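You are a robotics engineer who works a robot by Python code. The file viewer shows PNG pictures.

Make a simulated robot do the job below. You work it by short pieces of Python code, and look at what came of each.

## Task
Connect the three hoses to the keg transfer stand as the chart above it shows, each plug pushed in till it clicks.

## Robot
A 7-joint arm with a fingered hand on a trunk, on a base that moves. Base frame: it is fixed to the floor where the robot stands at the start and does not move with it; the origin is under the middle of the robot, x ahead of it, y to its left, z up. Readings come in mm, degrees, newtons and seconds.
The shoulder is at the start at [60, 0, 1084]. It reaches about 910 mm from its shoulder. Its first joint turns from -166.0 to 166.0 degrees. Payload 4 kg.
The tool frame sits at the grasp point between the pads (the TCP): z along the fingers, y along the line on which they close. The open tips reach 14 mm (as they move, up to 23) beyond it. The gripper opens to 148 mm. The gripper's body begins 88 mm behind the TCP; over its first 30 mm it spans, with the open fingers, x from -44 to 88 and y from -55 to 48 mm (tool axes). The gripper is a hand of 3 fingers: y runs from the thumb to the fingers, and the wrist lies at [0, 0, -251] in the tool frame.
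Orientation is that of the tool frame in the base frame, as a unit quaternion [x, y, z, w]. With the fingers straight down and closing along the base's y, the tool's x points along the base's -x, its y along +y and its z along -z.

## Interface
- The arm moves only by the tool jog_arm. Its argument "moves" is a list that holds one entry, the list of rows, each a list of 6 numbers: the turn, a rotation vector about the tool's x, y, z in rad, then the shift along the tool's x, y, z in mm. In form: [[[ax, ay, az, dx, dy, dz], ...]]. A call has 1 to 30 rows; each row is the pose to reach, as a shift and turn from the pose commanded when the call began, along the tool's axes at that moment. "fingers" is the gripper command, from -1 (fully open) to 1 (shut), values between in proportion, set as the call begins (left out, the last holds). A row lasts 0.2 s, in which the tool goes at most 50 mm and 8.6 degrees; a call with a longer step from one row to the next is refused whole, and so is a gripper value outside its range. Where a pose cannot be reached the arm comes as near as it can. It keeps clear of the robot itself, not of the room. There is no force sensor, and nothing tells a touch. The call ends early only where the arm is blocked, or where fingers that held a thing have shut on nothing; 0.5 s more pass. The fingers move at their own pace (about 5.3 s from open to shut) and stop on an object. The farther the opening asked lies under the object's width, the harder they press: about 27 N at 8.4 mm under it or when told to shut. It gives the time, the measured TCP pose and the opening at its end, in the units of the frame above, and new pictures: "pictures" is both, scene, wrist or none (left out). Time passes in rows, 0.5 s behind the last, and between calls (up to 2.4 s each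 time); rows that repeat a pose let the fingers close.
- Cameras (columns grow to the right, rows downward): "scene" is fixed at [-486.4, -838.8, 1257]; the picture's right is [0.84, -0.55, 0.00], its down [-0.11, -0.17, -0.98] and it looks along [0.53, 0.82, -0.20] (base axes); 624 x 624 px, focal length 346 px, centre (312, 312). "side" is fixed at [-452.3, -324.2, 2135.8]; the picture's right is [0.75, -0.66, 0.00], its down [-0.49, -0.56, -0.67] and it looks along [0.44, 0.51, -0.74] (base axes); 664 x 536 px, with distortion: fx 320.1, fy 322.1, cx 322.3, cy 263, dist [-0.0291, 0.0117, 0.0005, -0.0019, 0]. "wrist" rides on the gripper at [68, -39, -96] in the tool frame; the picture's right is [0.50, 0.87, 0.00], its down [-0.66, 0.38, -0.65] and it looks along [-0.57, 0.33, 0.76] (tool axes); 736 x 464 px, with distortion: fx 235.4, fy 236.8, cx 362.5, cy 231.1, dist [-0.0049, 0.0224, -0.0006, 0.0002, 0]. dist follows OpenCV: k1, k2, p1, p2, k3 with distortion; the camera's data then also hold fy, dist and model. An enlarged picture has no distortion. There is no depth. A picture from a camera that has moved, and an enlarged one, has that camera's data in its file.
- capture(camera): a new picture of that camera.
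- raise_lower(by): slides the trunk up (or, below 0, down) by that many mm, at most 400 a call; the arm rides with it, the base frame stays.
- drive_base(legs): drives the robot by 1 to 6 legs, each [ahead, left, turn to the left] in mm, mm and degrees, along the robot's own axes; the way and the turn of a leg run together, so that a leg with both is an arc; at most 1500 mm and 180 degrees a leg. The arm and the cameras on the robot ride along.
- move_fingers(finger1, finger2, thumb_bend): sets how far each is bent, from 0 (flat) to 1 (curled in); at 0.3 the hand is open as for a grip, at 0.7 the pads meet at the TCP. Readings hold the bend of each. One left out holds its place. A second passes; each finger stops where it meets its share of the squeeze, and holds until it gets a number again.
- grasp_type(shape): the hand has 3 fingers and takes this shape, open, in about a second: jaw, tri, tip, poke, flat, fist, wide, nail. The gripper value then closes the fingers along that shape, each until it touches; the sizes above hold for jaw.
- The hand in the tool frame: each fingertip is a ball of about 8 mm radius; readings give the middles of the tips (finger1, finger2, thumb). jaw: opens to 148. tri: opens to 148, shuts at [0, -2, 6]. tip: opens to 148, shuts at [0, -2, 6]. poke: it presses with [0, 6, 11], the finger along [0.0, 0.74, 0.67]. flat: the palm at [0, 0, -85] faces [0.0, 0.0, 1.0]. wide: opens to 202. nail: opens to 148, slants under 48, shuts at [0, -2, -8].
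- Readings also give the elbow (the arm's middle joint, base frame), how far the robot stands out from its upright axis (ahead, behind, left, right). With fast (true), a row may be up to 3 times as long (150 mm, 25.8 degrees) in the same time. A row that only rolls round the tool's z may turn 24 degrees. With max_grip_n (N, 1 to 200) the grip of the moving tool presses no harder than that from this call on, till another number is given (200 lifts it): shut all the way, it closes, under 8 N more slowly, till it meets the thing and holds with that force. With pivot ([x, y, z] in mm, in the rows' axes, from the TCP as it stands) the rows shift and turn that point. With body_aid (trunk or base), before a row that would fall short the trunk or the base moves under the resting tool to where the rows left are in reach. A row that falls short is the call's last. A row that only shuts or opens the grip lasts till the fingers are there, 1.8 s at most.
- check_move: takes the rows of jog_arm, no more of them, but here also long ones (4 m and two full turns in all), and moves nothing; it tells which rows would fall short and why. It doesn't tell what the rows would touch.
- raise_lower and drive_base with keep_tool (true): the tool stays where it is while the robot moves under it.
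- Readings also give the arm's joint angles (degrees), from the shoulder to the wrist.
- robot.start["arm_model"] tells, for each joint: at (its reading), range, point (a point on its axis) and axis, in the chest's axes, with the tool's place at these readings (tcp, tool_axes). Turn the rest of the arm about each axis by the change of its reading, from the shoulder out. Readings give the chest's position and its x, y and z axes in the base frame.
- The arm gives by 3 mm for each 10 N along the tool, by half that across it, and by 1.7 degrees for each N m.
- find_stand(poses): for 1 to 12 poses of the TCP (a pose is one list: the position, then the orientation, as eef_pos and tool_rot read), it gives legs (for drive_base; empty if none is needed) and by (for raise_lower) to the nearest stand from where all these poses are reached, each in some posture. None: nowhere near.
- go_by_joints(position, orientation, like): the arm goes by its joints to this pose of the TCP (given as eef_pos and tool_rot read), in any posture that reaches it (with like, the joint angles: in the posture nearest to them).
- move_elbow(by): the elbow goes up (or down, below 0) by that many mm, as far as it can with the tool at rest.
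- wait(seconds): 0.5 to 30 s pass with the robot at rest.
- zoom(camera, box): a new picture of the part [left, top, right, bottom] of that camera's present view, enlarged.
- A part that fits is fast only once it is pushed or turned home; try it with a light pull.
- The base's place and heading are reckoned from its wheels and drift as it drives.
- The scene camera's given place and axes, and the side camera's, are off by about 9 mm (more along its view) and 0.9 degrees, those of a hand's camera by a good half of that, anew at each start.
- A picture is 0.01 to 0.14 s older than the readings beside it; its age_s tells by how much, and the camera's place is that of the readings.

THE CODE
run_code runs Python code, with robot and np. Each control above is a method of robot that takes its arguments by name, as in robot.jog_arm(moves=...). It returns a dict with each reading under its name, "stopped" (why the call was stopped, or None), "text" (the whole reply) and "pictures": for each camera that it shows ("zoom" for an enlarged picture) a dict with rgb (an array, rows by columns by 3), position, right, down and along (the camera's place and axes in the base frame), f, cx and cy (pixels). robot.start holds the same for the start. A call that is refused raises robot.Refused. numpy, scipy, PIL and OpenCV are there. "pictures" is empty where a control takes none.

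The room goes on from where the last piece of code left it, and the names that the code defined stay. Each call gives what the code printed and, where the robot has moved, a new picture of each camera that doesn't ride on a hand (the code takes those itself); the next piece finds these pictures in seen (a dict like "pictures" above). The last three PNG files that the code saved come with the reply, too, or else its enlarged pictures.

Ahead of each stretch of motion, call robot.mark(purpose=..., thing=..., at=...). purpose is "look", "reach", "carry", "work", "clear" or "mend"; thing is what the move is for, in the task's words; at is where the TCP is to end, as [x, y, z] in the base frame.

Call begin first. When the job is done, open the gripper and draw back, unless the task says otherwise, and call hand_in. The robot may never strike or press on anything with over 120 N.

Request:
begin()

```text
The code runs in /workdir/runs/start0.
clock: 0.0
eef_pos: [303.5, 114.7, 1196.6]
tool_rot: [-0.001, 1.0, 0.0, 0.0]
opening: 147.9
shape: jaw
bend: [0.3, 0.3, 0.3]
fingertips: [[70.7, 40.6, 6.0], [-71.3, 40.8, 6.0], [0.5, -81.6, 6.1]]
joint angles: [-29.9, -15.7, -3.6, 106.9, -1.0, 88.7, -63.6]
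elbow: [13.5, -29.3, 1419.4]
trunk travel left (down, up): [-519.0, 71.0]
robot x, y, heading: [-0.4, -0.8, -0.0]
stands out: [386.0, 290.0, 323.0, 316.0]
chest position: [-0.5, -0.2, 1084.5]
chest axes: [[1.0, 0.0, 0.0], [0.0, 1.0, -0.0001], [0.0, 0.0001, 1.0]]
at 0 s; pictures: scene, side
```

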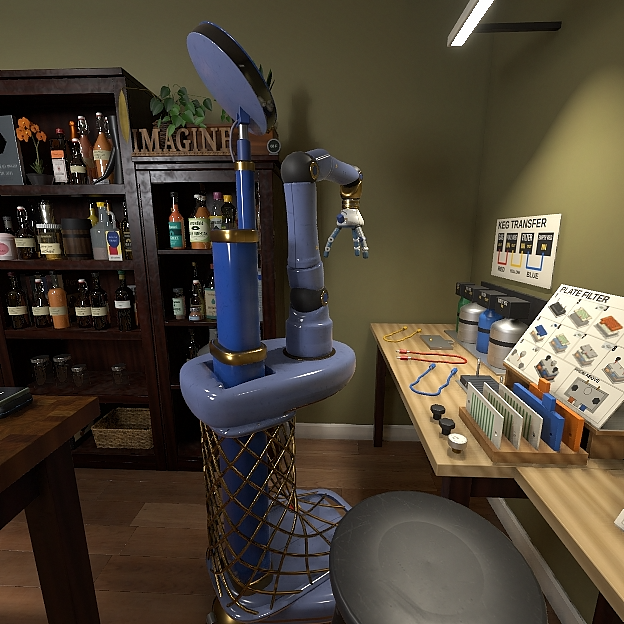

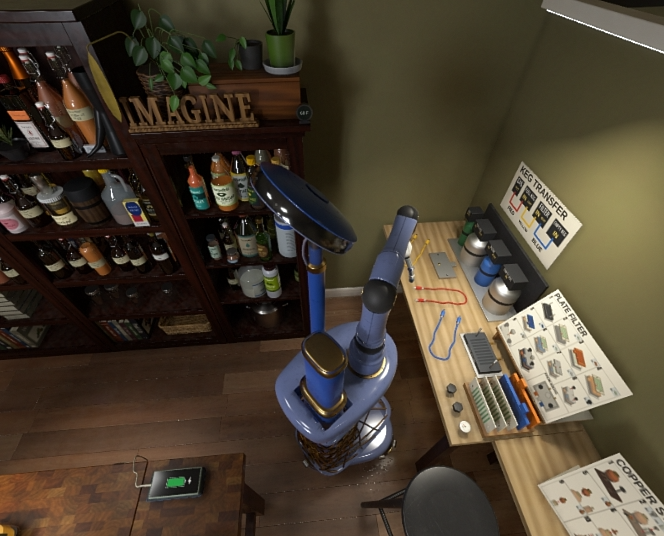

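```python
from PIL import Image
import json
print({k:v for k,v in robot.start.items() if k not in('pictures','text')})
def save(p,name):
    Image.fromarray(np.asarray(p['rgb']).astype('uint8')).save(name)
def Z(cam,box,name):
    r=robot.zoom(camera=cam,box=box); p=r['pictures']['zoom']; save(p,name); return p
z1=Z('scene',[480,200,580,300],'a.png')
z2=Z('scene',[440,270,550,380],'b.png')
z3=Z('scene',[370,310,480,420],'c.png')
print({k:v for k,v in z1.items() if k!='rgb'}, z1['rgb'].shape)
```

```text
{'stopped': None, 'clock': 0.0, 'eef_pos': [303.5, 114.7, 1196.6], 'tool_rot': [-0.001, 1.0, 0.0, 0.0], 'opening': 147.9, 'shape': 'jaw', 'bend': [0.3, 0.3, 0.3], 'fingertips': [[70.7, 40.6, 6.0], [-71.3, 40.8, 6.0], [0.5, -81.6, 6.1]], 'joint angles': [-29.9, -15.7, -3.6, 106.9, -1.0, 88.7, -63.6], 'elbow': [13.5, -29.3, 1419.4], 'trunk travel left (down, up)': [-519.0, 71.0], 'robot x, y, heading': [-0.4, -0.8, -0.0], 'stands out': [386.0, 290.0, 323.0, 316.0], 'chest position': [-0.5, -0.2, 1084.5], 'chest axes': [[1.0, 0.0, 0.0], [0.0, 1.0, -0.0001], [0.0, 0.0001, 1.0]], 'arm_model': {'at': [-29.91, -15.67, -3.64, 106.92, -0.98, 88.72, -63.58], 'range': [[-164.0, 164.0], [-84.0, 118.0], [-147.0, 147.0], [2.0, 147.0], [-164.0, 164.0], [-115.0, 115.0], [-172.0, 172.0]], 'point': [[60.0, -0.1, -161.7], [60.0, -0.1, 0.2], [36.4, -13.7, 97.4], [12.8, -30.0, 334.1], [106.4, 15.9, 368.3], [303.3, 113.8, 363.4], [303.3, 113.8, 293.4]], 'axis': [[0.0, 0.0001, -1.0], [-0.4987, 0.8668, 0.0001], [-0.2341, -0.1348, 0.9628], [-0.4447, 0.8955, 0.0172], [0.8952, 0.445, -0.0224], [-0.4451, 0.8955, 0.0001], [-0.0001, 0.0001, -1.0]], 'slides': [False, False, False, False, False, False, False], 'tcp': [303.3, 113.8, 112.7], 'tool_axes': [[-1.0, -0.0002, 0.0001], [-0.0002, 1.0, 0.0001],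 [-0.0001, 0.0001, -1.0]]}}
{'position': array([-486.4, -838.8, 1257. ]), 'right': array([ 0.8381, -0.5454,  0.    ]), 'down': array([-0.1079, -0.1657, -0.9803]), 'along': array([ 0.5347,  0.8216, -0.1977]), 'f': 2162.2, 'cx': -1048.3, 'cy': 698.9, 'age_s': 0.036} (624, 624, 3)
at 0 s; pictures: a.png, b.png, c.png
```

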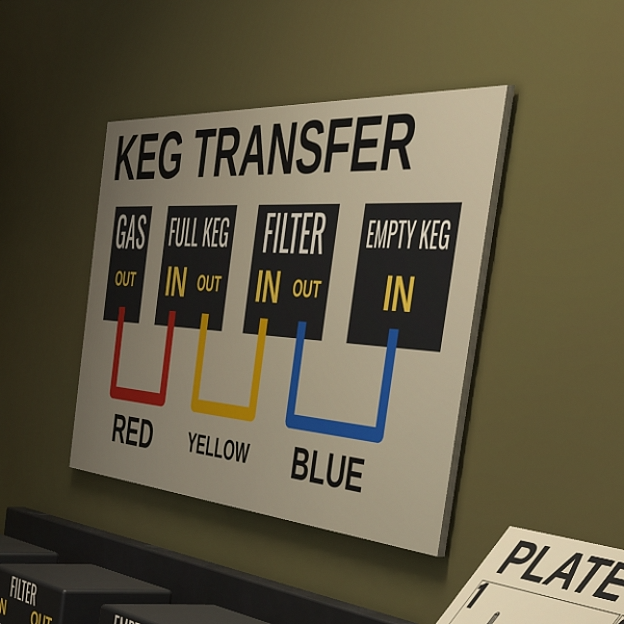

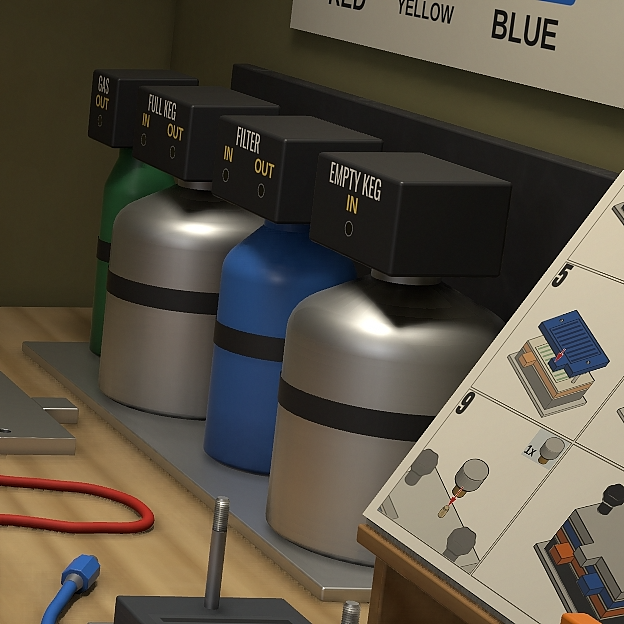

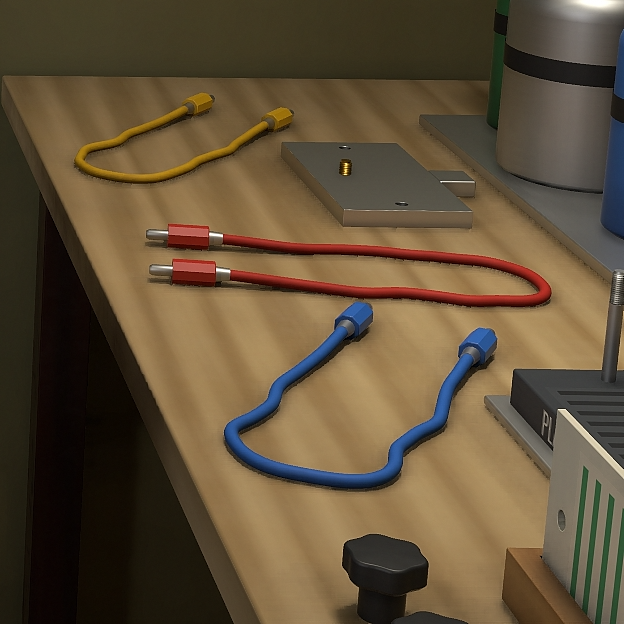

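```python
s1=Z('side',[390,200,550,360],'a.png')
s2=Z('side',[400,270,490,370],'b.png')
w=robot.capture(camera='wrist')['pictures']['wrist']; save(w,'c.png')
print({k:v for k,v in w.items() if k!='rgb'})
print({k:v for k,v in s1.items() if k!='rgb'}, s1['rgb'].shape)
print({k:v for k,v in s2.items() if k!='rgb'}, s2['rgb'].shape)
```

```text
{'position': array([ 235.5,   74. , 1292.1]), 'right': array([-5.014e-01,  8.652e-01, -1.000e-04]), 'down': array([0.6546, 0.3795, 0.6538]), 'along': array([ 0.5658,  0.3277, -0.7566]), 'f': 235.4, 'cx': 362.5, 'cy': 231.1, 'fy': 236.8, 'dist': array([-0.0049,  0.0224, -0.0006,  0.0002,  0.    ]), 'model': 'radial', 'age_s': 0.045}
{'position': array([-452.3, -324.2, 2135.8]), 'right': array([ 0.7543, -0.6565,  0.    ]), 'down': array([-0.4869, -0.5594, -0.6709]), 'along': array([ 0.4405,  0.506 , -0.7416]), 'f': 1062.6, 'cx': -165.5, 'cy': 211.5, 'age_s': 0.035} (536, 664, 3)
{'position': array([-452.3, -324.2, 2135.8]), 'right': array([ 0.7543, -0.6565,  0.    ]), 'down': array([-0.4869, -0.5594, -0.6709]), 'along': array([ 0.4405,  0.506 , -0.7416]), 'f': 1707.4, 'cx': -329.1, 'cy': -37.2, 'age_s': 0.035} (536, 664, 3)
at 0 s; pictures: a.png, b.png, c.png
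```

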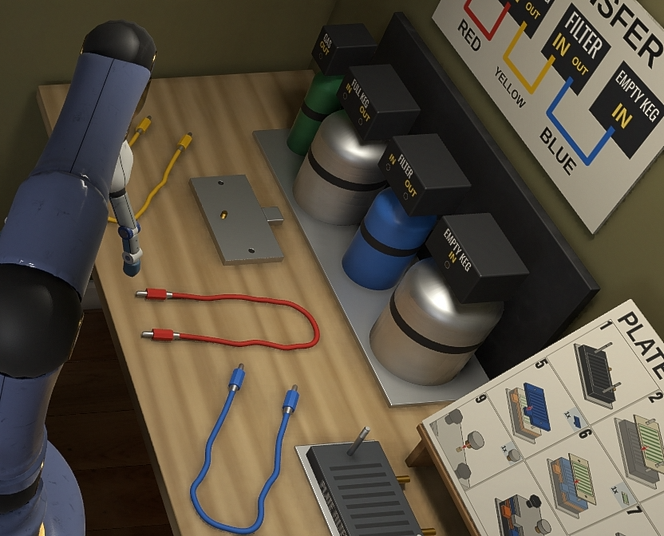

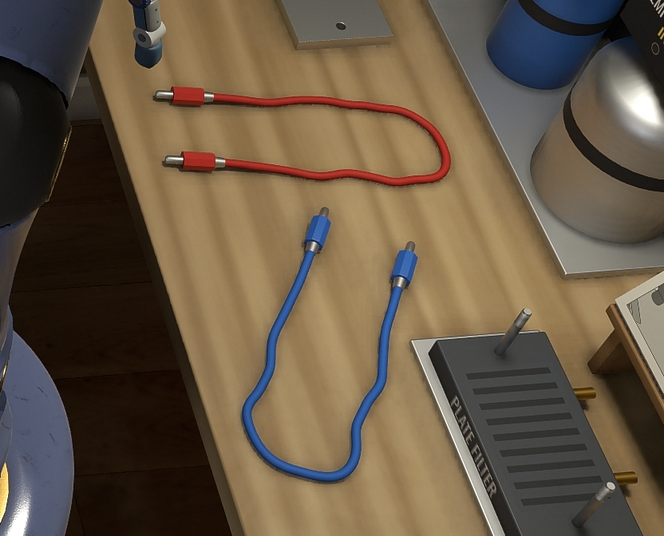

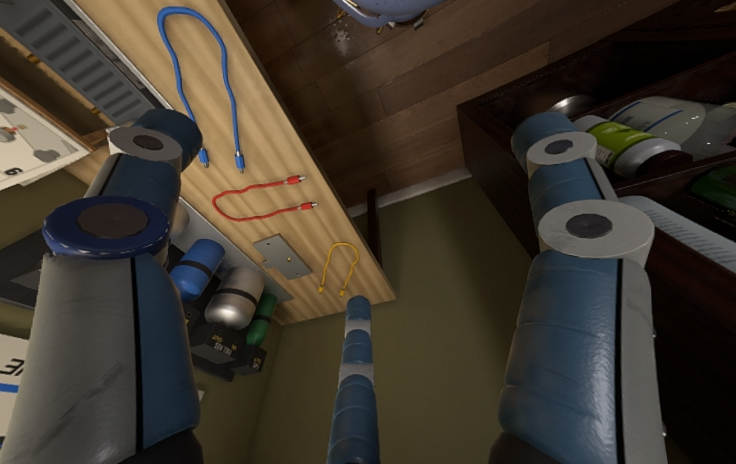

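```python
import cv2
from scipy.spatial.transform import Rotation as Rot
np.set_printoptions(precision=2,suppress=True,linewidth=150)
def ray(p,u,v):
    fx=p['f']; fy=p.get('fy',fx)
    if 'dist' in p and p['dist'] is not None:
        K=np.array([[fx,0,p['cx']],[0,fy,p['cy']],[0,0,1.]])
        x,y=cv2.undistortPoints(np.array([[[u,v]]],float),K,np.array(p['dist'],float))[0,0]
    else: x,y=(u-p['cx'])/fx,(v-p['cy'])/fy
    d=x*np.array(p['right'])+y*np.array(p['down'])+np.array(p['along'])
    return np.array(p['position'],float),d/np.linalg.norm(d)
def proj(p,X):
    X=np.array(X,float)-p['position']
    c=np.array([X@p['right'],X@p['down'],X@p['along']])
    fx=p['f']; fy=p.get('fy',fx)
    K=np.array([[fx,0,p['cx']],[0,fy,p['cy']],[0,0,1.]])
    d=np.array(p['dist'],float) if p.get('dist') is not None else np.zeros(5)
    return cv2.projectPoints(c[None],np.zeros(3),np.zeros(3),K,d)[0][0,0]
def tri(*obs):
    A=np.zeros((3,3));b=np.zeros(3);rs=[ray(*o) for o in obs]
    for o,d in rs:
        M=np.eye(3)-np.outer(d,d);A+=M;b+=M@o
    X=np.linalg.solve(A,b)
    return X,[round(float(np.linalg.norm(np.cross(X-o,d))),1) for o,d in rs]
def onz(p,u,v,z):
    o,d=ray(p,u,v);return o+d*(z-o[2])/d[2]
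w0=w
wa=Z('wrist',[180,130,330,230],'a.png')
wb=Z('wrist',[240,220,400,330],'b.png')
wc=Z('wrist',[170,280,300,390],'c.png')
for p in (wa,wb,wc): print({k:v for k,v in p.items() if k!='rgb'}, p['rgb'].shape)
```

```text
{'position': array([ 235.5,   74. , 1292.1]), 'right': array([-0.5 ,  0.87, -0.  ]), 'down': array([0.65, 0.38, 0.65]), 'along': array([ 0.57,  0.33, -0.76]), 'f': 1091.0, 'cx': 864.1, 'cy': 465.3, 'age_s': 0.045} (461, 736, 3)
{'position': array([ 235.5,   74. , 1292.1]), 'right': array([-0.5 ,  0.87, -0.  ]), 'down': array([0.65, 0.38, 0.65]), 'along': array([ 0.57,  0.33, -0.76]), 'f': 990.6, 'cx': 546.8, 'cy': 46.5, 'age_s': 0.045} (461, 736, 3)
{'position': array([ 235.5,   74. , 1292.1]), 'right': array([-0.5 ,  0.87, -0.  ]), 'down': array([0.65, 0.38, 0.65]), 'along': array([ 0.57,  0.33, -0.76]), 'f': 993.3, 'cx': 902.9, 'cy': -204.3, 'age_s': 0.045} (461, 736, 3)
at 0 s; pictures: a.png, b.png, c.png
```

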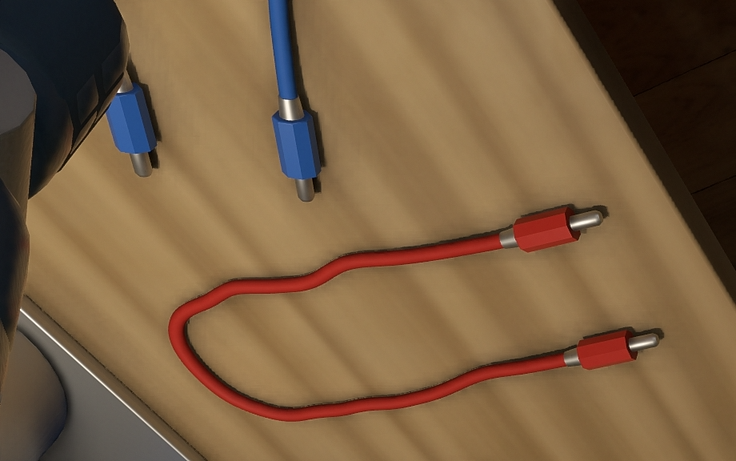

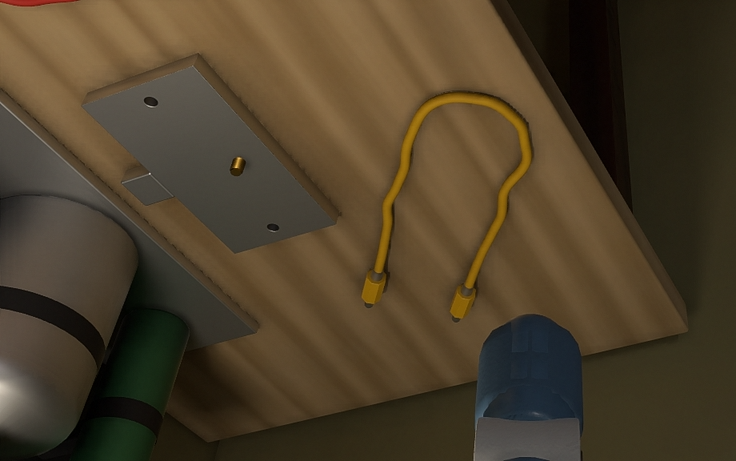

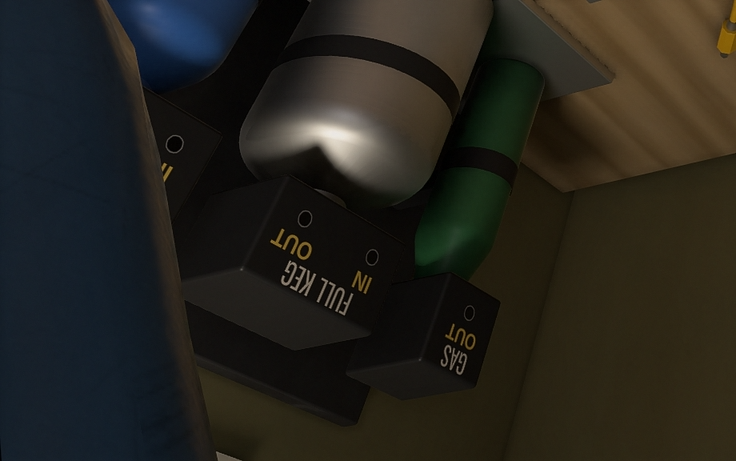

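```python
s3=Z('side',[455,200,525,290],'a.png')
s4=Z('side',[400,225,470,285],'b.png')
z4=Z('scene',[375,315,435,355],'c.png')
print(tri((z3,150,270),(s2,163,161),(wa,602,216)))
print(tri((z3,146,234),(s2,154,95),(wa,658,339)))
print(tri((s2,326,208),(wa,306,201)))
print(tri((s2,412,242),(wa,143,177)))
for a,b in [((100,120),(469,313)),((144,140),(372,257)),((172,152),(305,218)),((225,175),(175,144))]:
    print(tri((z2,*a),(wc,*b)))
```

```text
(array([525.95,  89.78, 801.26]), [2.2, 4.0, 2.2])
(array([578.24, 143.08, 805.01]), [2.7, 4.0, 1.4])
(array([611.97, -42.86, 778.99]), [3.5, 3.5])
(array([ 641.05, -117.68,  777.67]), [3.7, 3.7])
(array([1003.45,  171.02, 1017.34]), [9.1, 9.1])
(array([ 955.63,   97.36, 1013.91]), [8.4, 8.4])
(array([ 924.17,   52.28, 1012.84]), [8.2, 8.2])
(array([ 873.84,  -23.19, 1010.45]), [7.5, 7.5])
at 0 s; pictures: a.png, b.png, c.png
```

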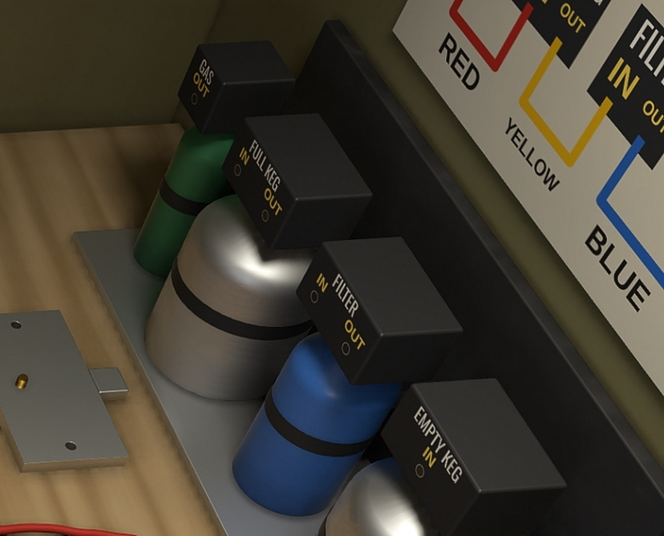

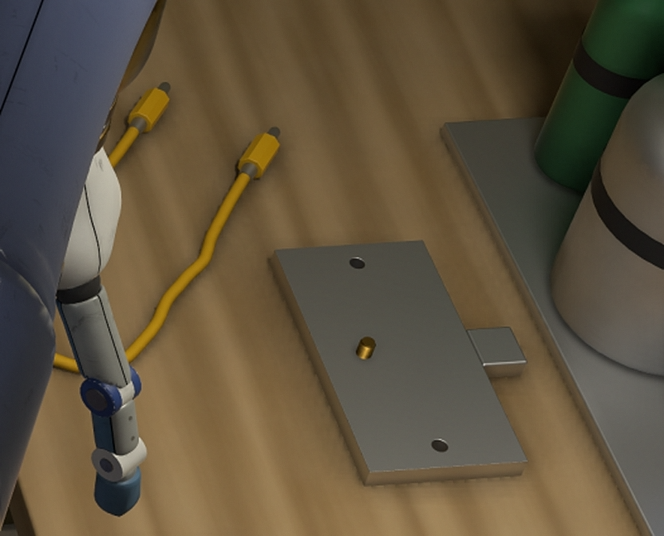

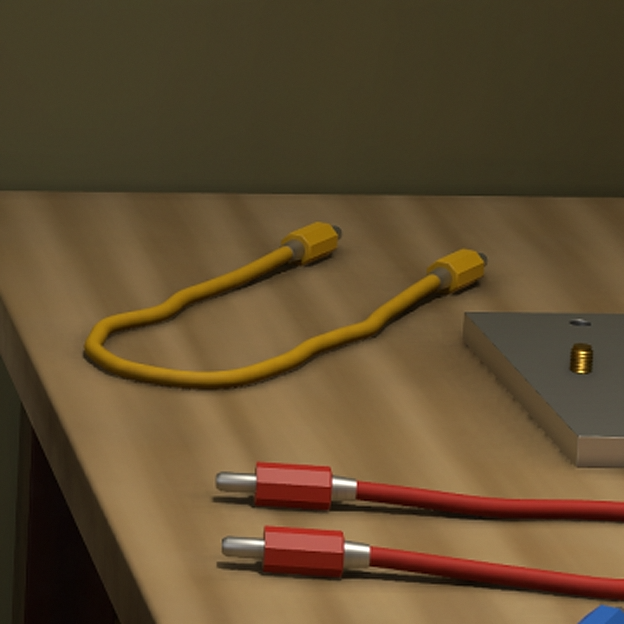

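```python
from scipy.optimize import least_squares
h1=Z('scene',[315,200,380,265],'a.png')
h2=Z('side',[385,235,435,290],'b.png')
z5=Z('scene',[410,350,470,400],'c.png')
st=robot.start
def pose(r): return np.array(r['eef_pos'],float),Rot.from_quat(r['tool_rot']).as_matrix()
P,R=pose(st)
for t in st['fingertips']:
    X=P+R@np.array(t); print(X,proj(h1,X),proj(h2,X),proj(w0,X),proj(wb,X))
```

```text
[ 232.72  155.16 1190.6 ] [137.18 589.76] [-21.09 354.35] [529.2 143.5] [1243.64 -317.19]
[ 374.72  155.64 1190.6 ] [433.43 578.77] [209.5  184.77] [363.59 303.46] [551.38 349.44]
[ 303.16   33.1  1190.5 ] [509.02 600.12] [334.28 443.93] [201.34 142.92] [-127.91 -320.1 ]
at 0 s; pictures: a.png, b.png, c.png
```

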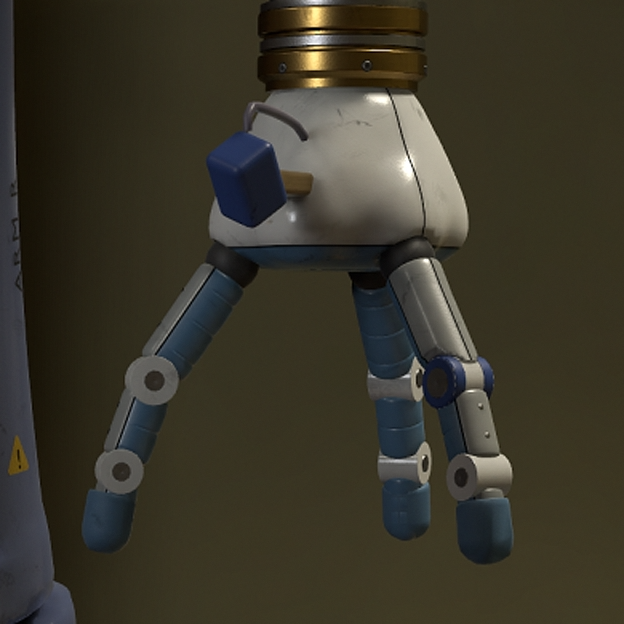

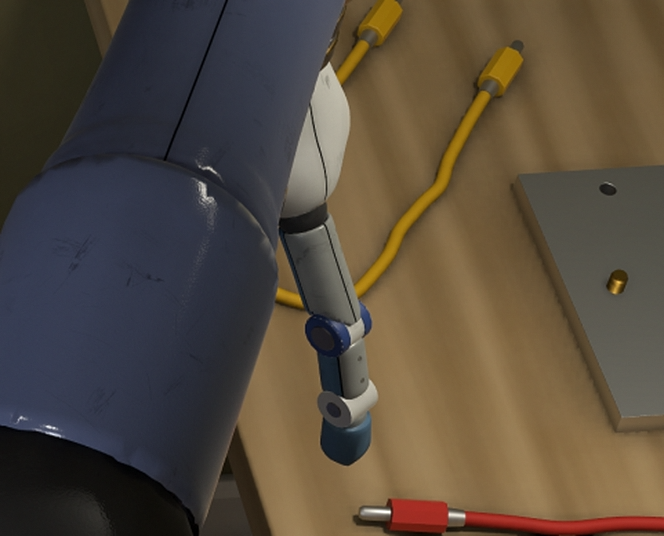

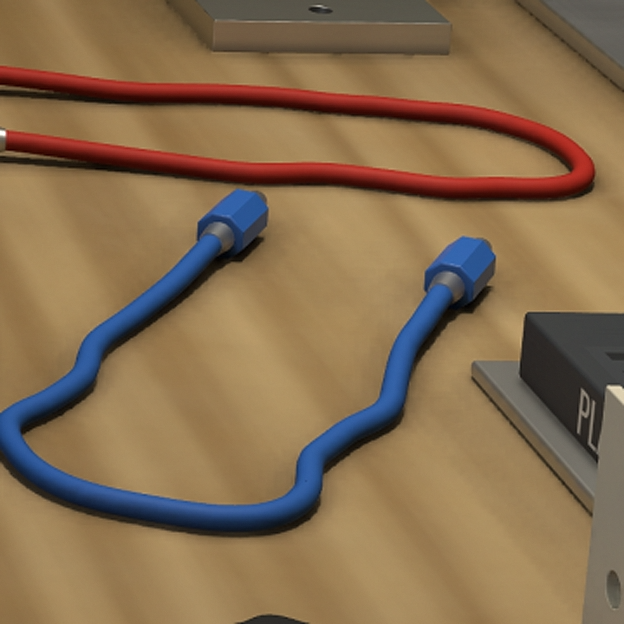

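```python
CAL={'scene':np.zeros(6),'side':np.zeros(6),'wrist':np.zeros(6)}
def camname(p):
    if np.allclose(p['position'],[-486.4,-838.8,1257],atol=1): return 'scene'
    if np.allclose(p['position'],[-452.3,-324.2,2135.8],atol=1): return 'side'
    return 'wrist'
def cor(p,c=None):
    if c is None: c=CAL[camname(p)]
    M=np.array([p['right'],p['down'],p['along']]).T
    U,_,V=np.linalg.svd(M);M=U@V
    M2=M@Rot.from_rotvec(np.radians(c[3:])).as_matrix()
    q=dict(p);q['position']=np.array(p['position'])+M@c[:3];q['right'],q['down'],q['along']=M2.T
    return q
OBS=[]
def ob(n,*a):
    for p,u,v in a: OBS.append((n,p,u,v))
ob('rA',(z4,221,546),(s2,163,161),(wa,603,216))
ob('rB',(z4,215,481),(s2,154,95),(wa,659,339))
ob('bA',(s2,326,209),(wa,306,199))
ob('bB',(s2,412,243),(wa,143,175))
ob('yA',(s4,276,130),(wb,368,305),(z4,484,258))
ob('yB',(s4,166,85),(wb,456,319),(z4,338,232))
ob('p0',(z2,100,120),(wc,469,313),(s3,194,99))
ob('p1',(z2,144,140),(wc,372,257),(s3,237,170))
ob('p2',(z2,172,152),(wc,305,218),(s3,265,216))
ob('p3',(z2,225,175),(wc,175,144),(s3,314,297))
ob('p4',(z2,261,190),(s3,346,348))
ob('p5',(z2,348,228),(s3,420,470))
ob('h1',(z4,580,322),(s4,357,263),(wb,273,227))
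ob('h2',(z5,320,9),(s4,439,445),(wb,151,101))
ob('c1',(z4,465,313),(s4,274,249),(wb,336,223))
ob('c2',(z4,578,437),(s4,368,472),(wb,194,66))
ob('c3',(z5,452,25),(s4,526,461),(wb,82,105))
ob('tc',(z3,2,76),(s1,37,86),(wb,688,332))
ob('sb',(z3,419,115),(s4,444,123),(wb,258,330))
ob('pin',(z2,222,498),(s2,527,312))
KN={}
for n,t in zip(['f1','f2','th'],st['fingertips']): KN[n]=P+R@np.array(t)
ob('f1',(h1,105,531));ob('f2',(h1,406,520),(wb,530,358));ob('th',(h1,485,541),(h2,346,446))
PT={}
def BA(extra=None,verbose=True):
    names=sorted({o[0] for o in OBS if o[0] not in KN})
    for n in names:
        if n not in PT: PT[n]=tri(*[(cor(p),u,v) for m,p,u,v in OBS if m==n])[0]
    cams=list(CAL)
    x0=np.concatenate([CAL[c] for c in cams]+[PT[n] for n in names])
    def un(x):
        C={c:x[6*i:6*i+6] for i,c in enumerate(cams)}
        X={n:x[18+3*i:21+3*i] for i,n in enumerate(names)};X.update(KN);return C,X
    def f(x):
        C,X=un(x);r=[];cache={}
        for n,p,u,v in OBS:
            if id(p) not in cache: cache[id(p)]=cor(p,C[camname(p)])
            q=cache[id(p)]
            d=np.linalg.norm((KN[n] if n in KN else PT[n])-p['position'])
            s=np.hypot(1.0,p['f']/d*(0.8 if n in KN else 0.3))
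            r+=list((proj(q,X[n])-[u,v])/s)
        for c in cams:
            k=0.55 if c=='wrist' else 1
            r+=list(C[c]/(k*np.array([6,6,9,.55,.55,.55])))
        zs=np.array([X[n][2] for n in ['p0','p1','p2','p3','p4','p5']]);r+=list((zs-zs.mean())/0.2)
        zs=np.array([X[n][2] for n in ['h1','h2','c1','c2','c3']]);r+=list((zs-zs.mean())/0.3)
        zs=np.array([X[n][2] for n in ['rA','rB','bA','bB','yA','yB']]);r+=list((zs-zs.mean())/1)
        if extra: r+=list(extra(X))
        return np.array(r)
    s=least_squares(f,x0);C,X=un(s.x)
    CAL.update({c:C[c].copy() for c in cams});PT.update({n:X[n].copy() for n in names})
    sd=np.sqrt(np.diag(np.linalg.inv(s.jac.T@s.jac)))
    if verbose:
        print('cost',s.cost,len(s.fun),len(x0))
        for i,c in enumerate(cams): print(c,CAL[c],sd[6*i:6*i+6])
        for i,n in enumerate(names): print(n,PT[n],sd[18+3*i:21+3*i])
        for i,o in enumerate(OBS):
            if np.hypot(*s.fun[2*i:2*i+2])>2: print('res',o[0],camname(o[1]),s.fun[2*i:2*i+2])
BA()
```

```text
cost 20.90449809110842 155 78
scene [-1.01 -2.46  3.34 -1.05  0.5   0.33] [3.55 1.95 5.14 0.09 0.16 0.17]
side [ 2.09 -3.73 10.28 -0.11 -0.13  0.22] [3.64 3.8  5.52 0.16 0.15 0.19]
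wrist [ 3.52  0.12  9.14 -0.33 -0.03 -0.24] [0.88 0.92 1.87 0.15 0.17 0.18]
bA [619.44 -36.68 766.89] [3.05 1.84 2.7 ]
bB [ 647.71 -111.81  766.96] [3.23 1.96 2.71]
c1 [881.08 253.39 771.58] [4.26 2.82 2.63]
c2 [768.56 100.69 771.61] [3.53 2.17 2.62]
c3 [848.73  41.47 771.45] [3.97 2.2  2.65]
h1 [911.51 210.55 771.74] [4.4  2.73 2.64]
h2 [818.81  84.53 771.72] [3.8  2.22 2.63]
p0 [1071.11  191.3   983.41] [5.14 2.84 2.14]
p1 [1011.75  110.53  983.36] [4.64 2.47 2.14]
p2 [975.48  61.95 983.38] [4.36 2.29 2.14]
p3 [916.49 -18.55 983.38] [3.95 2.08 2.14]
p4 [882.05 -66.76 983.37] [3.89 2.07 2.14]
p5 [ 804.99 -171.46  983.37] [3.52 1.96 2.14]
pin [ 588.96 -227.69  856.44] [2.84 1.91 2.44]
rA [550.25 100.38 766.76] [2.5  1.84 2.38]
rB [607.53 156.94 766.8 ] [2.75 2.03 2.41]
sb [1072.81  252.12  766.12] [5.79 3.36 3.18]
tc [878.67 606.08 757.88] [5.62 5.16 3.23]
yA [980.78 323.54 767.01] [5.09 3.32 2.72]
yB [960.79 401.78 766.68] [5.08 3.62 2.69]
at 0 s; pictures: none, as the robot has not moved
```

```python
def frame():
    global N,L,U
    d=PT['p0']-PT['p5'];d[2]=0;L=d/np.linalg.norm(d);U=np.array([0,0,1.]);N=np.cross(L,U)
frame()
def nl(X): return np.array([X@N,X@L,X[2]])
def W(n,l,z): return n*N+l*L+z*U
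print(N,L,np.degrees(np.arctan2(N[1],N[0])))
for k in PT: print(k,nl(PT[k]))
S0=cor(st['pictures']['scene']);D0=cor(st['pictures']['side'])
print('cab',nl(onz(S0,160,471,0)),nl(onz(S0,75,468,0)),nl(onz(D0,200,346,0)),nl(onz(D0,300,338,0)),nl(onz(D0,20,360,0)))
print('wall',nl(onz(S0,340,440,0)),nl(onz(D0,345,296,0)))
print('leg',nl(onz(S0,378,447,0)))
print('stool',tri((S0,437,560),(D0,450,508)),nl(tri((S0,437,560),(D0,450,508))[0]))
q=cor(s2)
for nm,pts in dict(red=[(226,163),(290,171),(320,176),(350,173),(395,182),(435,178),(447,165),(440,140),(420,117),(395,108),(320,100),(270,103),(214,98)],blue=[(311,253),(295,292),(273,335),(270,370),(247,410),(252,438),(275,462),(325,478),(348,470),(357,450),(357,422),(381,380),(385,330),(398,288)]).items():
    X=np.array([onz(q,*p,763) for p in pts]);print(nm,np.linalg.norm(np.diff(X,axis=0),axis=1).sum())
q=cor(wa)
for nm,pts in dict(rA=[(603,216),(573,222),(517,235),(501,239)],bA=[(306,201),(302,174),(292,115),(289,98)]).items():
    X=np.array([onz(q,*p,767) for p in pts]);print(nm,np.linalg.norm(np.diff(X,axis=0),axis=1),nl(X[0]),nl(X[-1]))
# box corners
for a,b in [((402,183),(480,492)),((319,153),(412,382)),((511,183),(566,485)),((391,276),None)]:
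    if b: print('box',nl(tri((cor(z2),*a),(cor(s3),*b))[0]))
    else:
        o,d=ray(cor(z2),*a);print('boxbot',nl(o+d*((PT['p5']-o)@N)/(d@N)))
print('back',nl(tri((cor(z2),233,65),(cor(s3),327,20))[0]))
# finger1 joints in its plane
e=R@np.array([.866,.5,0]);nn=np.cross(e,U)
for uv in [(232,262),(152,378),(119,470),(105,531)]:
    o,d=ray(cor(h1),*uv);X=o+d*((P-o)@nn)/(d@nn);print('f1',(X-P)@e,-(X-P)[2])
a=Z('side',[250,250,520,536],'a.png');b=Z('scene',[170,400,400,624],'b.png');c=Z('scene',[270,130,390,270],'c.png')
```

```text
[ 0.81 -0.59  0.  ] [0.59 0.81 0.  ] -36.263581974777225
bA [521.16 336.82 766.89]
bB [588.38 292.97 766.96]
c1 [560.53 725.47 771.58]
c2 [560.13 535.79 771.61]
c3 [659.81 535.46 771.45]
h1 [610.42 708.93 771.74]
h2 [610.21 552.48 771.72]
p0 [750.48 787.81 983.41]
p1 [750.4  687.58 983.36]
p2 [749.89 626.95 983.38]
p3 [749.94 527.15 983.38]
p4 [750.69 467.91 983.37]
p5 [750.48 337.9  983.37]
pin [609.56 164.78 856.44]
rA [384.29 406.41 766.76]
rB [397.02 485.89 766.8 ]
sb [715.89 837.86 766.12]
tc [ 349.98 1008.42  757.88]
yA [599.43 841.   767.01]
yB [537.03 892.26 766.68]
cab [-812.59  667.35    0.  ] [-1298.51   672.51     0.  ] [-974.73  664.9     0.  ] [-244.11  667.63    0.  ] [-2245.65   661.14     0.  ]
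wall [ 183.37 1002.81    0.  ] [ 138.2  1017.04    0.  ]
leg [411.94 938.05   0.  ]
stool (array([ -28.61, -537.46,  700.5 ]), [2.0, 2.0]) [ 294.84 -450.29  700.5 ]
red 487.1481920564339
blue 506.40306131994373
rA [16.8  32.2   9.39] [384.22 406.59 767.  ] [441.73 396.57 767.  ]
bA [15.48 31.89  8.74] [521.87 337.65 767.  ] [490.46 291.16 767.  ]
box [ 753.04  283.71 1023.64]
box [ 753.42  393.84 1023.55]
box [ 819.86  284.36 1023.81]
boxbot [750.48 278.14 964.96]
back [ 883.33  838.48 1026.5 ]
f1 37.7643411324676 -89.1749993792132
f1 66.23204670303124 -48.67540284036954
f1 77.98259183075724 -16.14696021064219
f1 82.96724499171997 5.631149979183647
at 0 s; pictures: a.png, b.png, c.png
```

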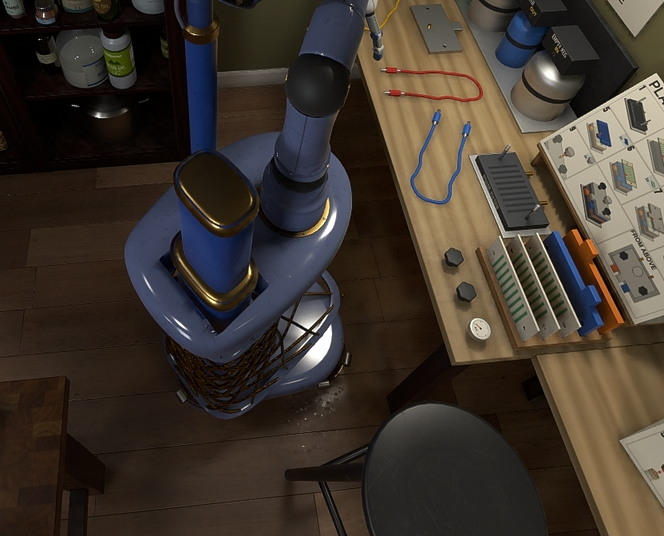

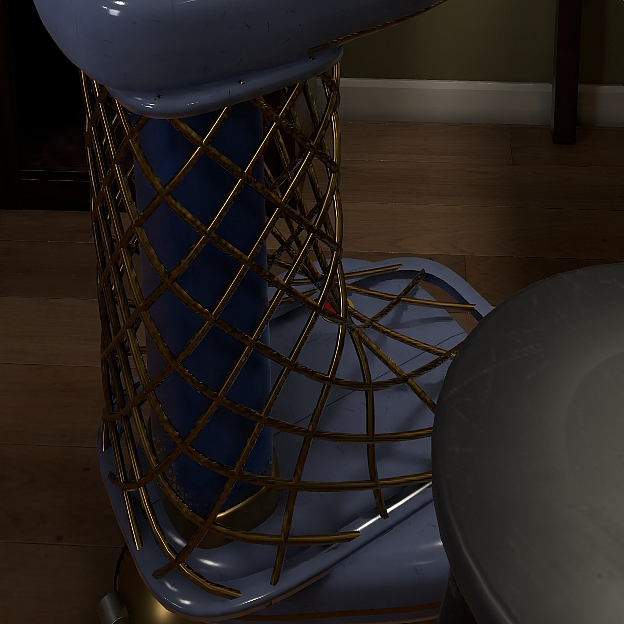

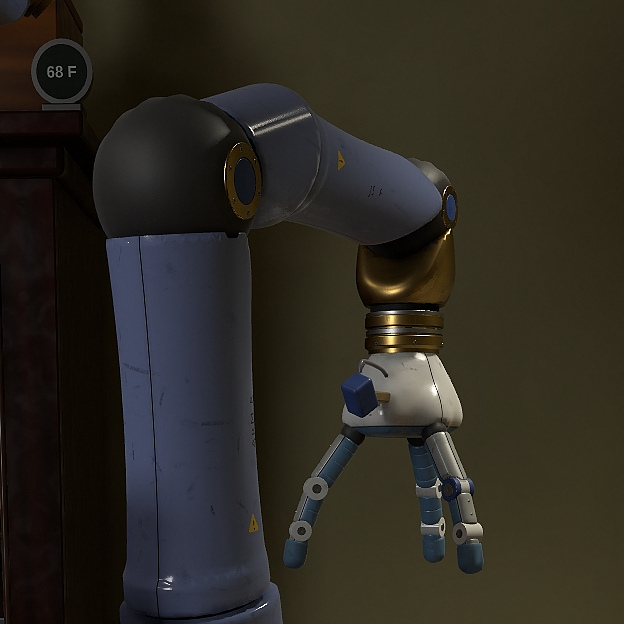

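```python
print('cab top corner',nl(tri((S0,280,162),(D0,310,123))[0]),tri((S0,280,162),(D0,310,123))[1])
X,e=tri((S0,232,77),(D0,305,208));print('head',X,nl(X),e)
for uv in [(254,170),(356,240),(270,165)]: print('head rim',nl(onz(D0,*uv,X[2]+50)),nl(onz(D0,*uv,X[2]-50)))
for uv in [(351,200),(335,260),(270,133),(128,260)]: print('collar',nl(onz(cor(a),*uv,880)))
for uv in [(350,362),(322,388),(181,400)]: print('wheel',nl(onz(cor(a),*uv,60)))
am=st['arm_model']
def FK(q):
    T=np.eye(4);pts=[]
    for i in range(7):
        ax=np.array(am['axis'][i]);ax/=np.linalg.norm(ax);p=np.array(am['point'][i])
        pts.append(T[:3,:3]@p+T[:3,3])
        Ri=Rot.from_rotvec(ax*np.radians(q[i]-am['at'][i])).as_matrix();Ti=np.eye(4);Ti[:3,:3]=Ri;Ti[:3,3]=p-Ri@p;T=T@Ti
    return T[:3,:3]@am['tcp']+T[:3,3],T[:3,:3]@np.array(am['tool_axes']).T,pts
def IK(Pt,Rt,chest,q0):
    lo,hi=np.array(am['range']).T
    def f(q):
        p,r,_=FK(q);return np.r_[p+chest-Pt,200*Rot.from_matrix(Rt.T@r).as_rotvec(),0.01*q[2],0.001*(q-q0)]
    s=least_squares(f,np.clip(q0,lo+1,hi-1),bounds=(lo,hi));return s.x,np.linalg.norm(s.fun[:6])
# grip frame: finger1 leads (direction E1 in tool), thumb and finger2 pinch
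E1=np.array([np.cos(np.pi/6),.5,0]);EZ=np.array([0,0,1.]);ER=np.cross(EZ,E1)
def azv(az): return np.cos(np.radians(az))*N+np.sin(np.radians(az))*L
def Rg(az,th):
    F=azv(az);t=np.radians(th)
    z=F*np.sin(t)-U*np.cos(t);e=F*np.cos(t)+U*np.sin(t)
    return np.array([e,np.cross(z,e),z]).T@np.array([E1,ER,EZ])
G=-9.8*E1+6*EZ
chest=W(60,360,1084.5)
for nm,n,l,z,az in [('bB',568,263,768,56),('bA',501,307,768,56),('yA',576,813,768,50),('yB',514,865,768,50),('rA',420,400,768,170),('rB',433,480,768,170)]+[('p',730,l,983,0) for l in(338,468,528,628,688,788)]:
    Rt=Rg(az,40);q,e=IK(W(n,l,z)-Rt@G,Rt,chest,np.array([36,20,0,100,0,40,60-az*.9]));print(nm,l,q.round(0),round(e,1))
```

```text
cab top corner [-116.39  694.2  1581.09] [0.0, 0.0]
head [ -89.9   146.97 1671.42] [-159.42   65.33 1671.42] [2.8, 2.8]
head rim [-275.02  152.34 1721.42] [-300.67  316.5  1621.42]
head rim [ -74.03 -100.93 1721.42] [ -50.57    1.34 1621.42]
head rim [-238.23  170.62 1721.42] [-254.9   339.24 1621.42]
collar [185.18  48.49 880.  ]
collar [119.86 -79.49 880.  ]
collar [ 30.52 235.93 880.  ]
collar [-311.24  -42.27  880.  ]
wheel [ 286.4 -103.9   60. ]
wheel [ 185.29 -165.46   60.  ]
wheel [-241.45 -160.2    60.  ]
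bB 263 [ 72.  54.   1. 103.  63.  45. -86.] 0.0
bA 307 [  72.   48.    0.  120.   75.   41. -103.] 0.0
yA 813 [ -1.  55.   2.  99. -24. -15.  73.] 0.0
yB 865 [-12.  55.   1. 101.   0. -15.  58.] 0.0
rA 400 [  39.   55.    0.  100.    5.   65. -116.] 0.0
rB 480 [  30.   56.    0.   96.   11.   67. -111.] 0.0
p 338 [ 44.  29.   1. 100.  21.  12.  34.] 0.0
p 468 [ 27.  29.  -1. 100. -25.  13.  92.] 0.0
p 528 [ 20.  31.  -1.  97. -36.  17. 108.] 0.0
p 628 [  9.  36.  -1.  87. -41.  25. 119.] 0.0
p 688 [  4.  41.  -1.  78. -40.  32. 122.] 0.0
p 788 [ -4.  53.  -0.  56. -36.  44. 121.] 0.0
at 0 s; pictures: none, as the robot has not moved
```

```python
for cn,cl,cz in [(80,360,885),(80,360,835),(40,360,885)]:
    chest=W(cn,cl,cz);print(cn,cl,cz)
    for nm,n,l,z,az in [('bB',568,263,768,56),('bA',501,307,768,56),('yA',576,813,768,50),('yB',514,865,768,50),('rA',420,400,768,170)]+[('p',730,l,983,0) for l in(338,468,628,688,788)]:
        Rt=Rg(az,40);q,e=IK(W(n,l,z)-Rt@G,Rt,chest,np.array([36,20,0,100,0,60,60-az*.9]));print('  ',nm,l,q.round(0),round(e,1))
```

```text
80 360 885
   bB 263 [ 73.  26.   0. 108.  48.  59. -64.] 0.0
   bA 307 [ 74.  16.  -0. 125.  51.  55. -70.] 0.0
   yA 813 [ -4.  29.   1. 104.  36.  10.  17.] 0.0
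   yB 865 [-15.  28.  -1. 105.  -1.   7.  61.] 0.0
   rA 400 [  39.   27.    0.  106.    5.   86. -115.] 0.0
   p 338 [44. 15.  0. 84.  7. 41. 49.] 0.0
   p 468 [27. 15. -0. 83. -9. 42. 74.] 0.0
   p 628 [  9.  25.  -0.  69. -22.  51.  96.] 0.0
   p 688 [  3.  32.  -0.  59. -25.  57. 101.] 0.0
   p 788 [ -5.  57.  -0.  13. -25.  79.  99.] 0.4
80 360 835
   bB 263 [ 73.  22.   0. 105.  45.  64. -57.] 0.0
   bA 307 [ 74.  10.  -0. 122.  47.  61. -62.] 0.0
   yA 813 [ -4.  24.   0. 101.  21.  16.  32.] 0.0
   yB 865 [-15.  23.  -0. 103.  -2.  14.  62.] 0.0
   rA 400 [  39.   23.    0.  103.    5.   94. -114.] 0.0
   p 338 [44. 15. -0. 75.  6. 50. 50.] 0.0
   p 468 [27. 16.  0. 74. -8. 51. 72.] 0.0
   p 628 [  9.  26.  -0.  58. -20.  60.  92.] 0.0
   p 688 [  3.  34.  -0.  45. -23.  67.  96.] 0.0
   p 788 [ -5.  53.  -2.  13. -24.  79.  97.] 15.4
40 360 885
   bB 263 [ 70.  31.   0. 100.  48.  60. -59.] 0.0
   bA 307 [ 70.  20.   0. 118.  52.  55. -66.] 0.0
   yA 813 [-1. 33.  1. 96. 34. 14. 17.] 0.0
   yB 865 [-11.  31.  -0.  99.  11.  10.  46.] 0.0
   rA 400 [  39.   33.    0.   96.    5.   90. -114.] 0.0
   p 338 [43. 22.  0. 73.  6. 45. 50.] 0.0
   p 468 [28. 23. -0. 73. -8. 45. 72.] 0.0
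   p 628 [ 11.  33.  -0.  57. -20.  55.  92.] 0.0
   p 688 [  5.  41.  -0.  43. -22.  62.  96.] 0.0
   p 788 [ -3.  58.   0.  13. -25.  73.  98.] 17.6
at 0 s; pictures: none, as the robot has not moved
```

```python
d=W(80,360,0)
robot.mark(purpose='reach',thing='blue hose plug',at=[float(v) for v in W(568,263,772)])
r=robot.drive_base(legs=[[float(d[0]),float(d[1]),0]]);print(r['text'])
w1=robot.capture(camera='wrist')['pictures']['wrist'];save(w1,'a.png')
h3=Z('scene',[320,200,380,260],'b.png')
r1=r
```

```text
clock: 2.6
eef_pos: [570.3, 359.0, 1196.5]
tool_rot: [0.002, 1.0, 0.0, 0.0]
opening: 147.9
shape: jaw
bend: [0.3, 0.3, 0.3]
fingertips: [[70.7, 40.6, 6.0], [-71.3, 40.8, 6.0], [0.5, -81.6, 6.1]]
joint angles: [-29.9, -15.7, -3.6, 106.9, -1.0, 88.7, -63.6]
elbow: [280.0, 215.7, 1418.4]
trunk travel left (down, up): [-519.0, 71.0]
robot x, y, heading: [271.2, 243.4, -0.4]
stands out: [386.0, 323.0, 323.0, 323.0]
chest position: [267.4, 246.0, 1083.6]
chest axes: [[1.0, -0.0046, -0.0001], [0.0046, 1.0, -0.0004], [0.0001, 0.0004, 1.0]]
at 3 s; pictures: scene, side, a.png, b.png
```

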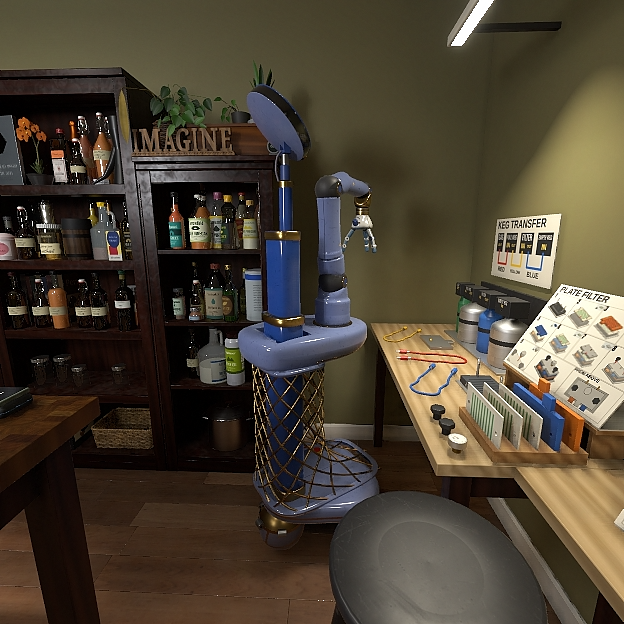

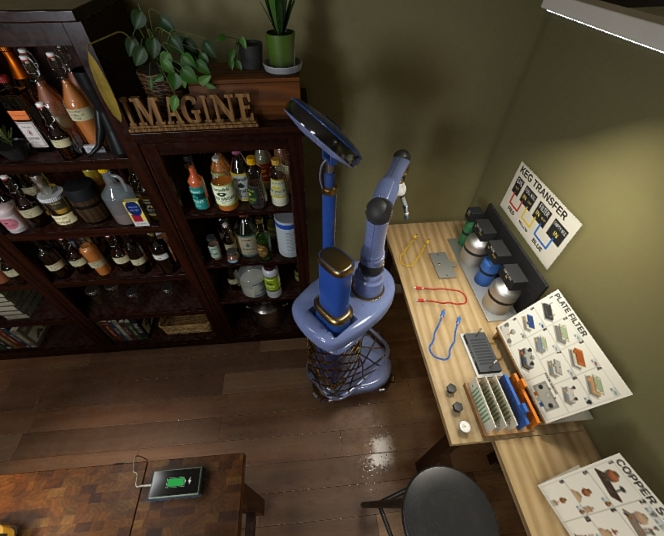

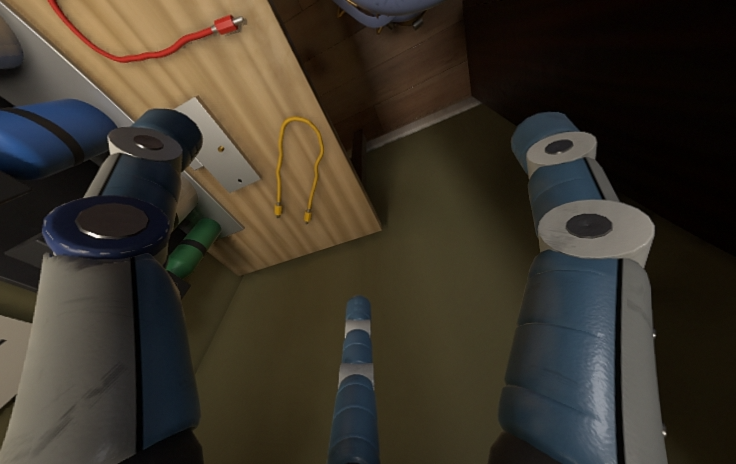

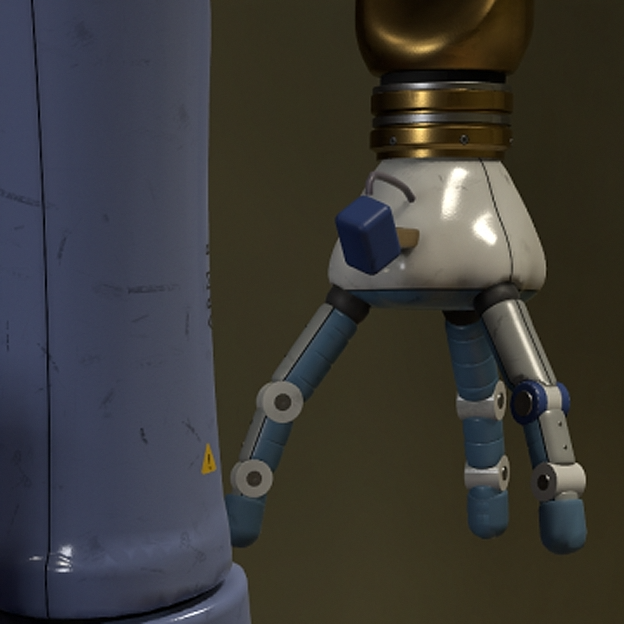

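```python
wd=Z('wrist',[210,110,390,240],'c.png')
r=robot.raise_lower(by=-200);print(r['text'])
r=robot.move_fingers(finger1=0.3,finger2=0.56,thumb_bend=0.56);print(r['text'])
h4=Z('scene',[330,240,390,300],'b.png')
rr=robot.capture(camera='wrist');w2=rr['pictures']['wrist'];save(w2,'a.png');print(rr['text'])
```

```text
clock: 5.5
eef_pos: [571.7, 357.2, 995.8]
tool_rot: [0.003, 1.0, 0.0, 0.0]
opening: 147.9
shape: jaw
bend: [0.3, 0.3, 0.3]
fingertips: [[70.7, 40.6, 6.0], [-71.3, 40.8, 6.0], [0.5, -81.6, 6.1]]
joint angles: [-30.3, -15.6, -4.0, 106.8, -1.1, 88.8, -63.5]
elbow: [281.8, 215.4, 1218.9]
trunk travel left (down, up): [-319.0, 271.0]
robot x, y, heading: [270.9, 243.1, -0.4]
stands out: [386.0, 323.0, 323.0, 323.0]
chest position: [266.5, 244.3, 884.3]
chest axes: [[1.0, -0.0046, 0.0001], [0.0046, 1.0, -0.0001], [-0.0001, 0.0001, 1.0]]
clock: 6.8
eef_pos: [571.7, 357.2, 995.4]
tool_rot: [0.003, 1.0, 0.0, 0.0]
opening: 97.3
shape: fingers
bend: [0.3, 0.5, 0.56]
fingertips: [[70.7, 40.6, 6.0], [-37.2, 22.6, 10.3], [-0.3, -46.6, 10.8]]
joint angles: [-30.3, -15.6, -4.0, 106.9, -1.1, 88.7, -63.5]
elbow: [282.4, 216.2, 1217.1]
trunk travel left (down, up): [-319.0, 271.0]
robot x, y, heading: [270.9, 243.1, -0.4]
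stands out: [370.0, 323.0, 323.0, 323.0]
chest position: [266.6, 244.3, 884.3]
chest axes: [[1.0, -0.0046, 0.0], [0.0046, 1.0, -0.0001], [0.0, 0.0001, 1.0]]
taken
at 7 s; pictures: scene, side, c.png, b.png, a.png
```

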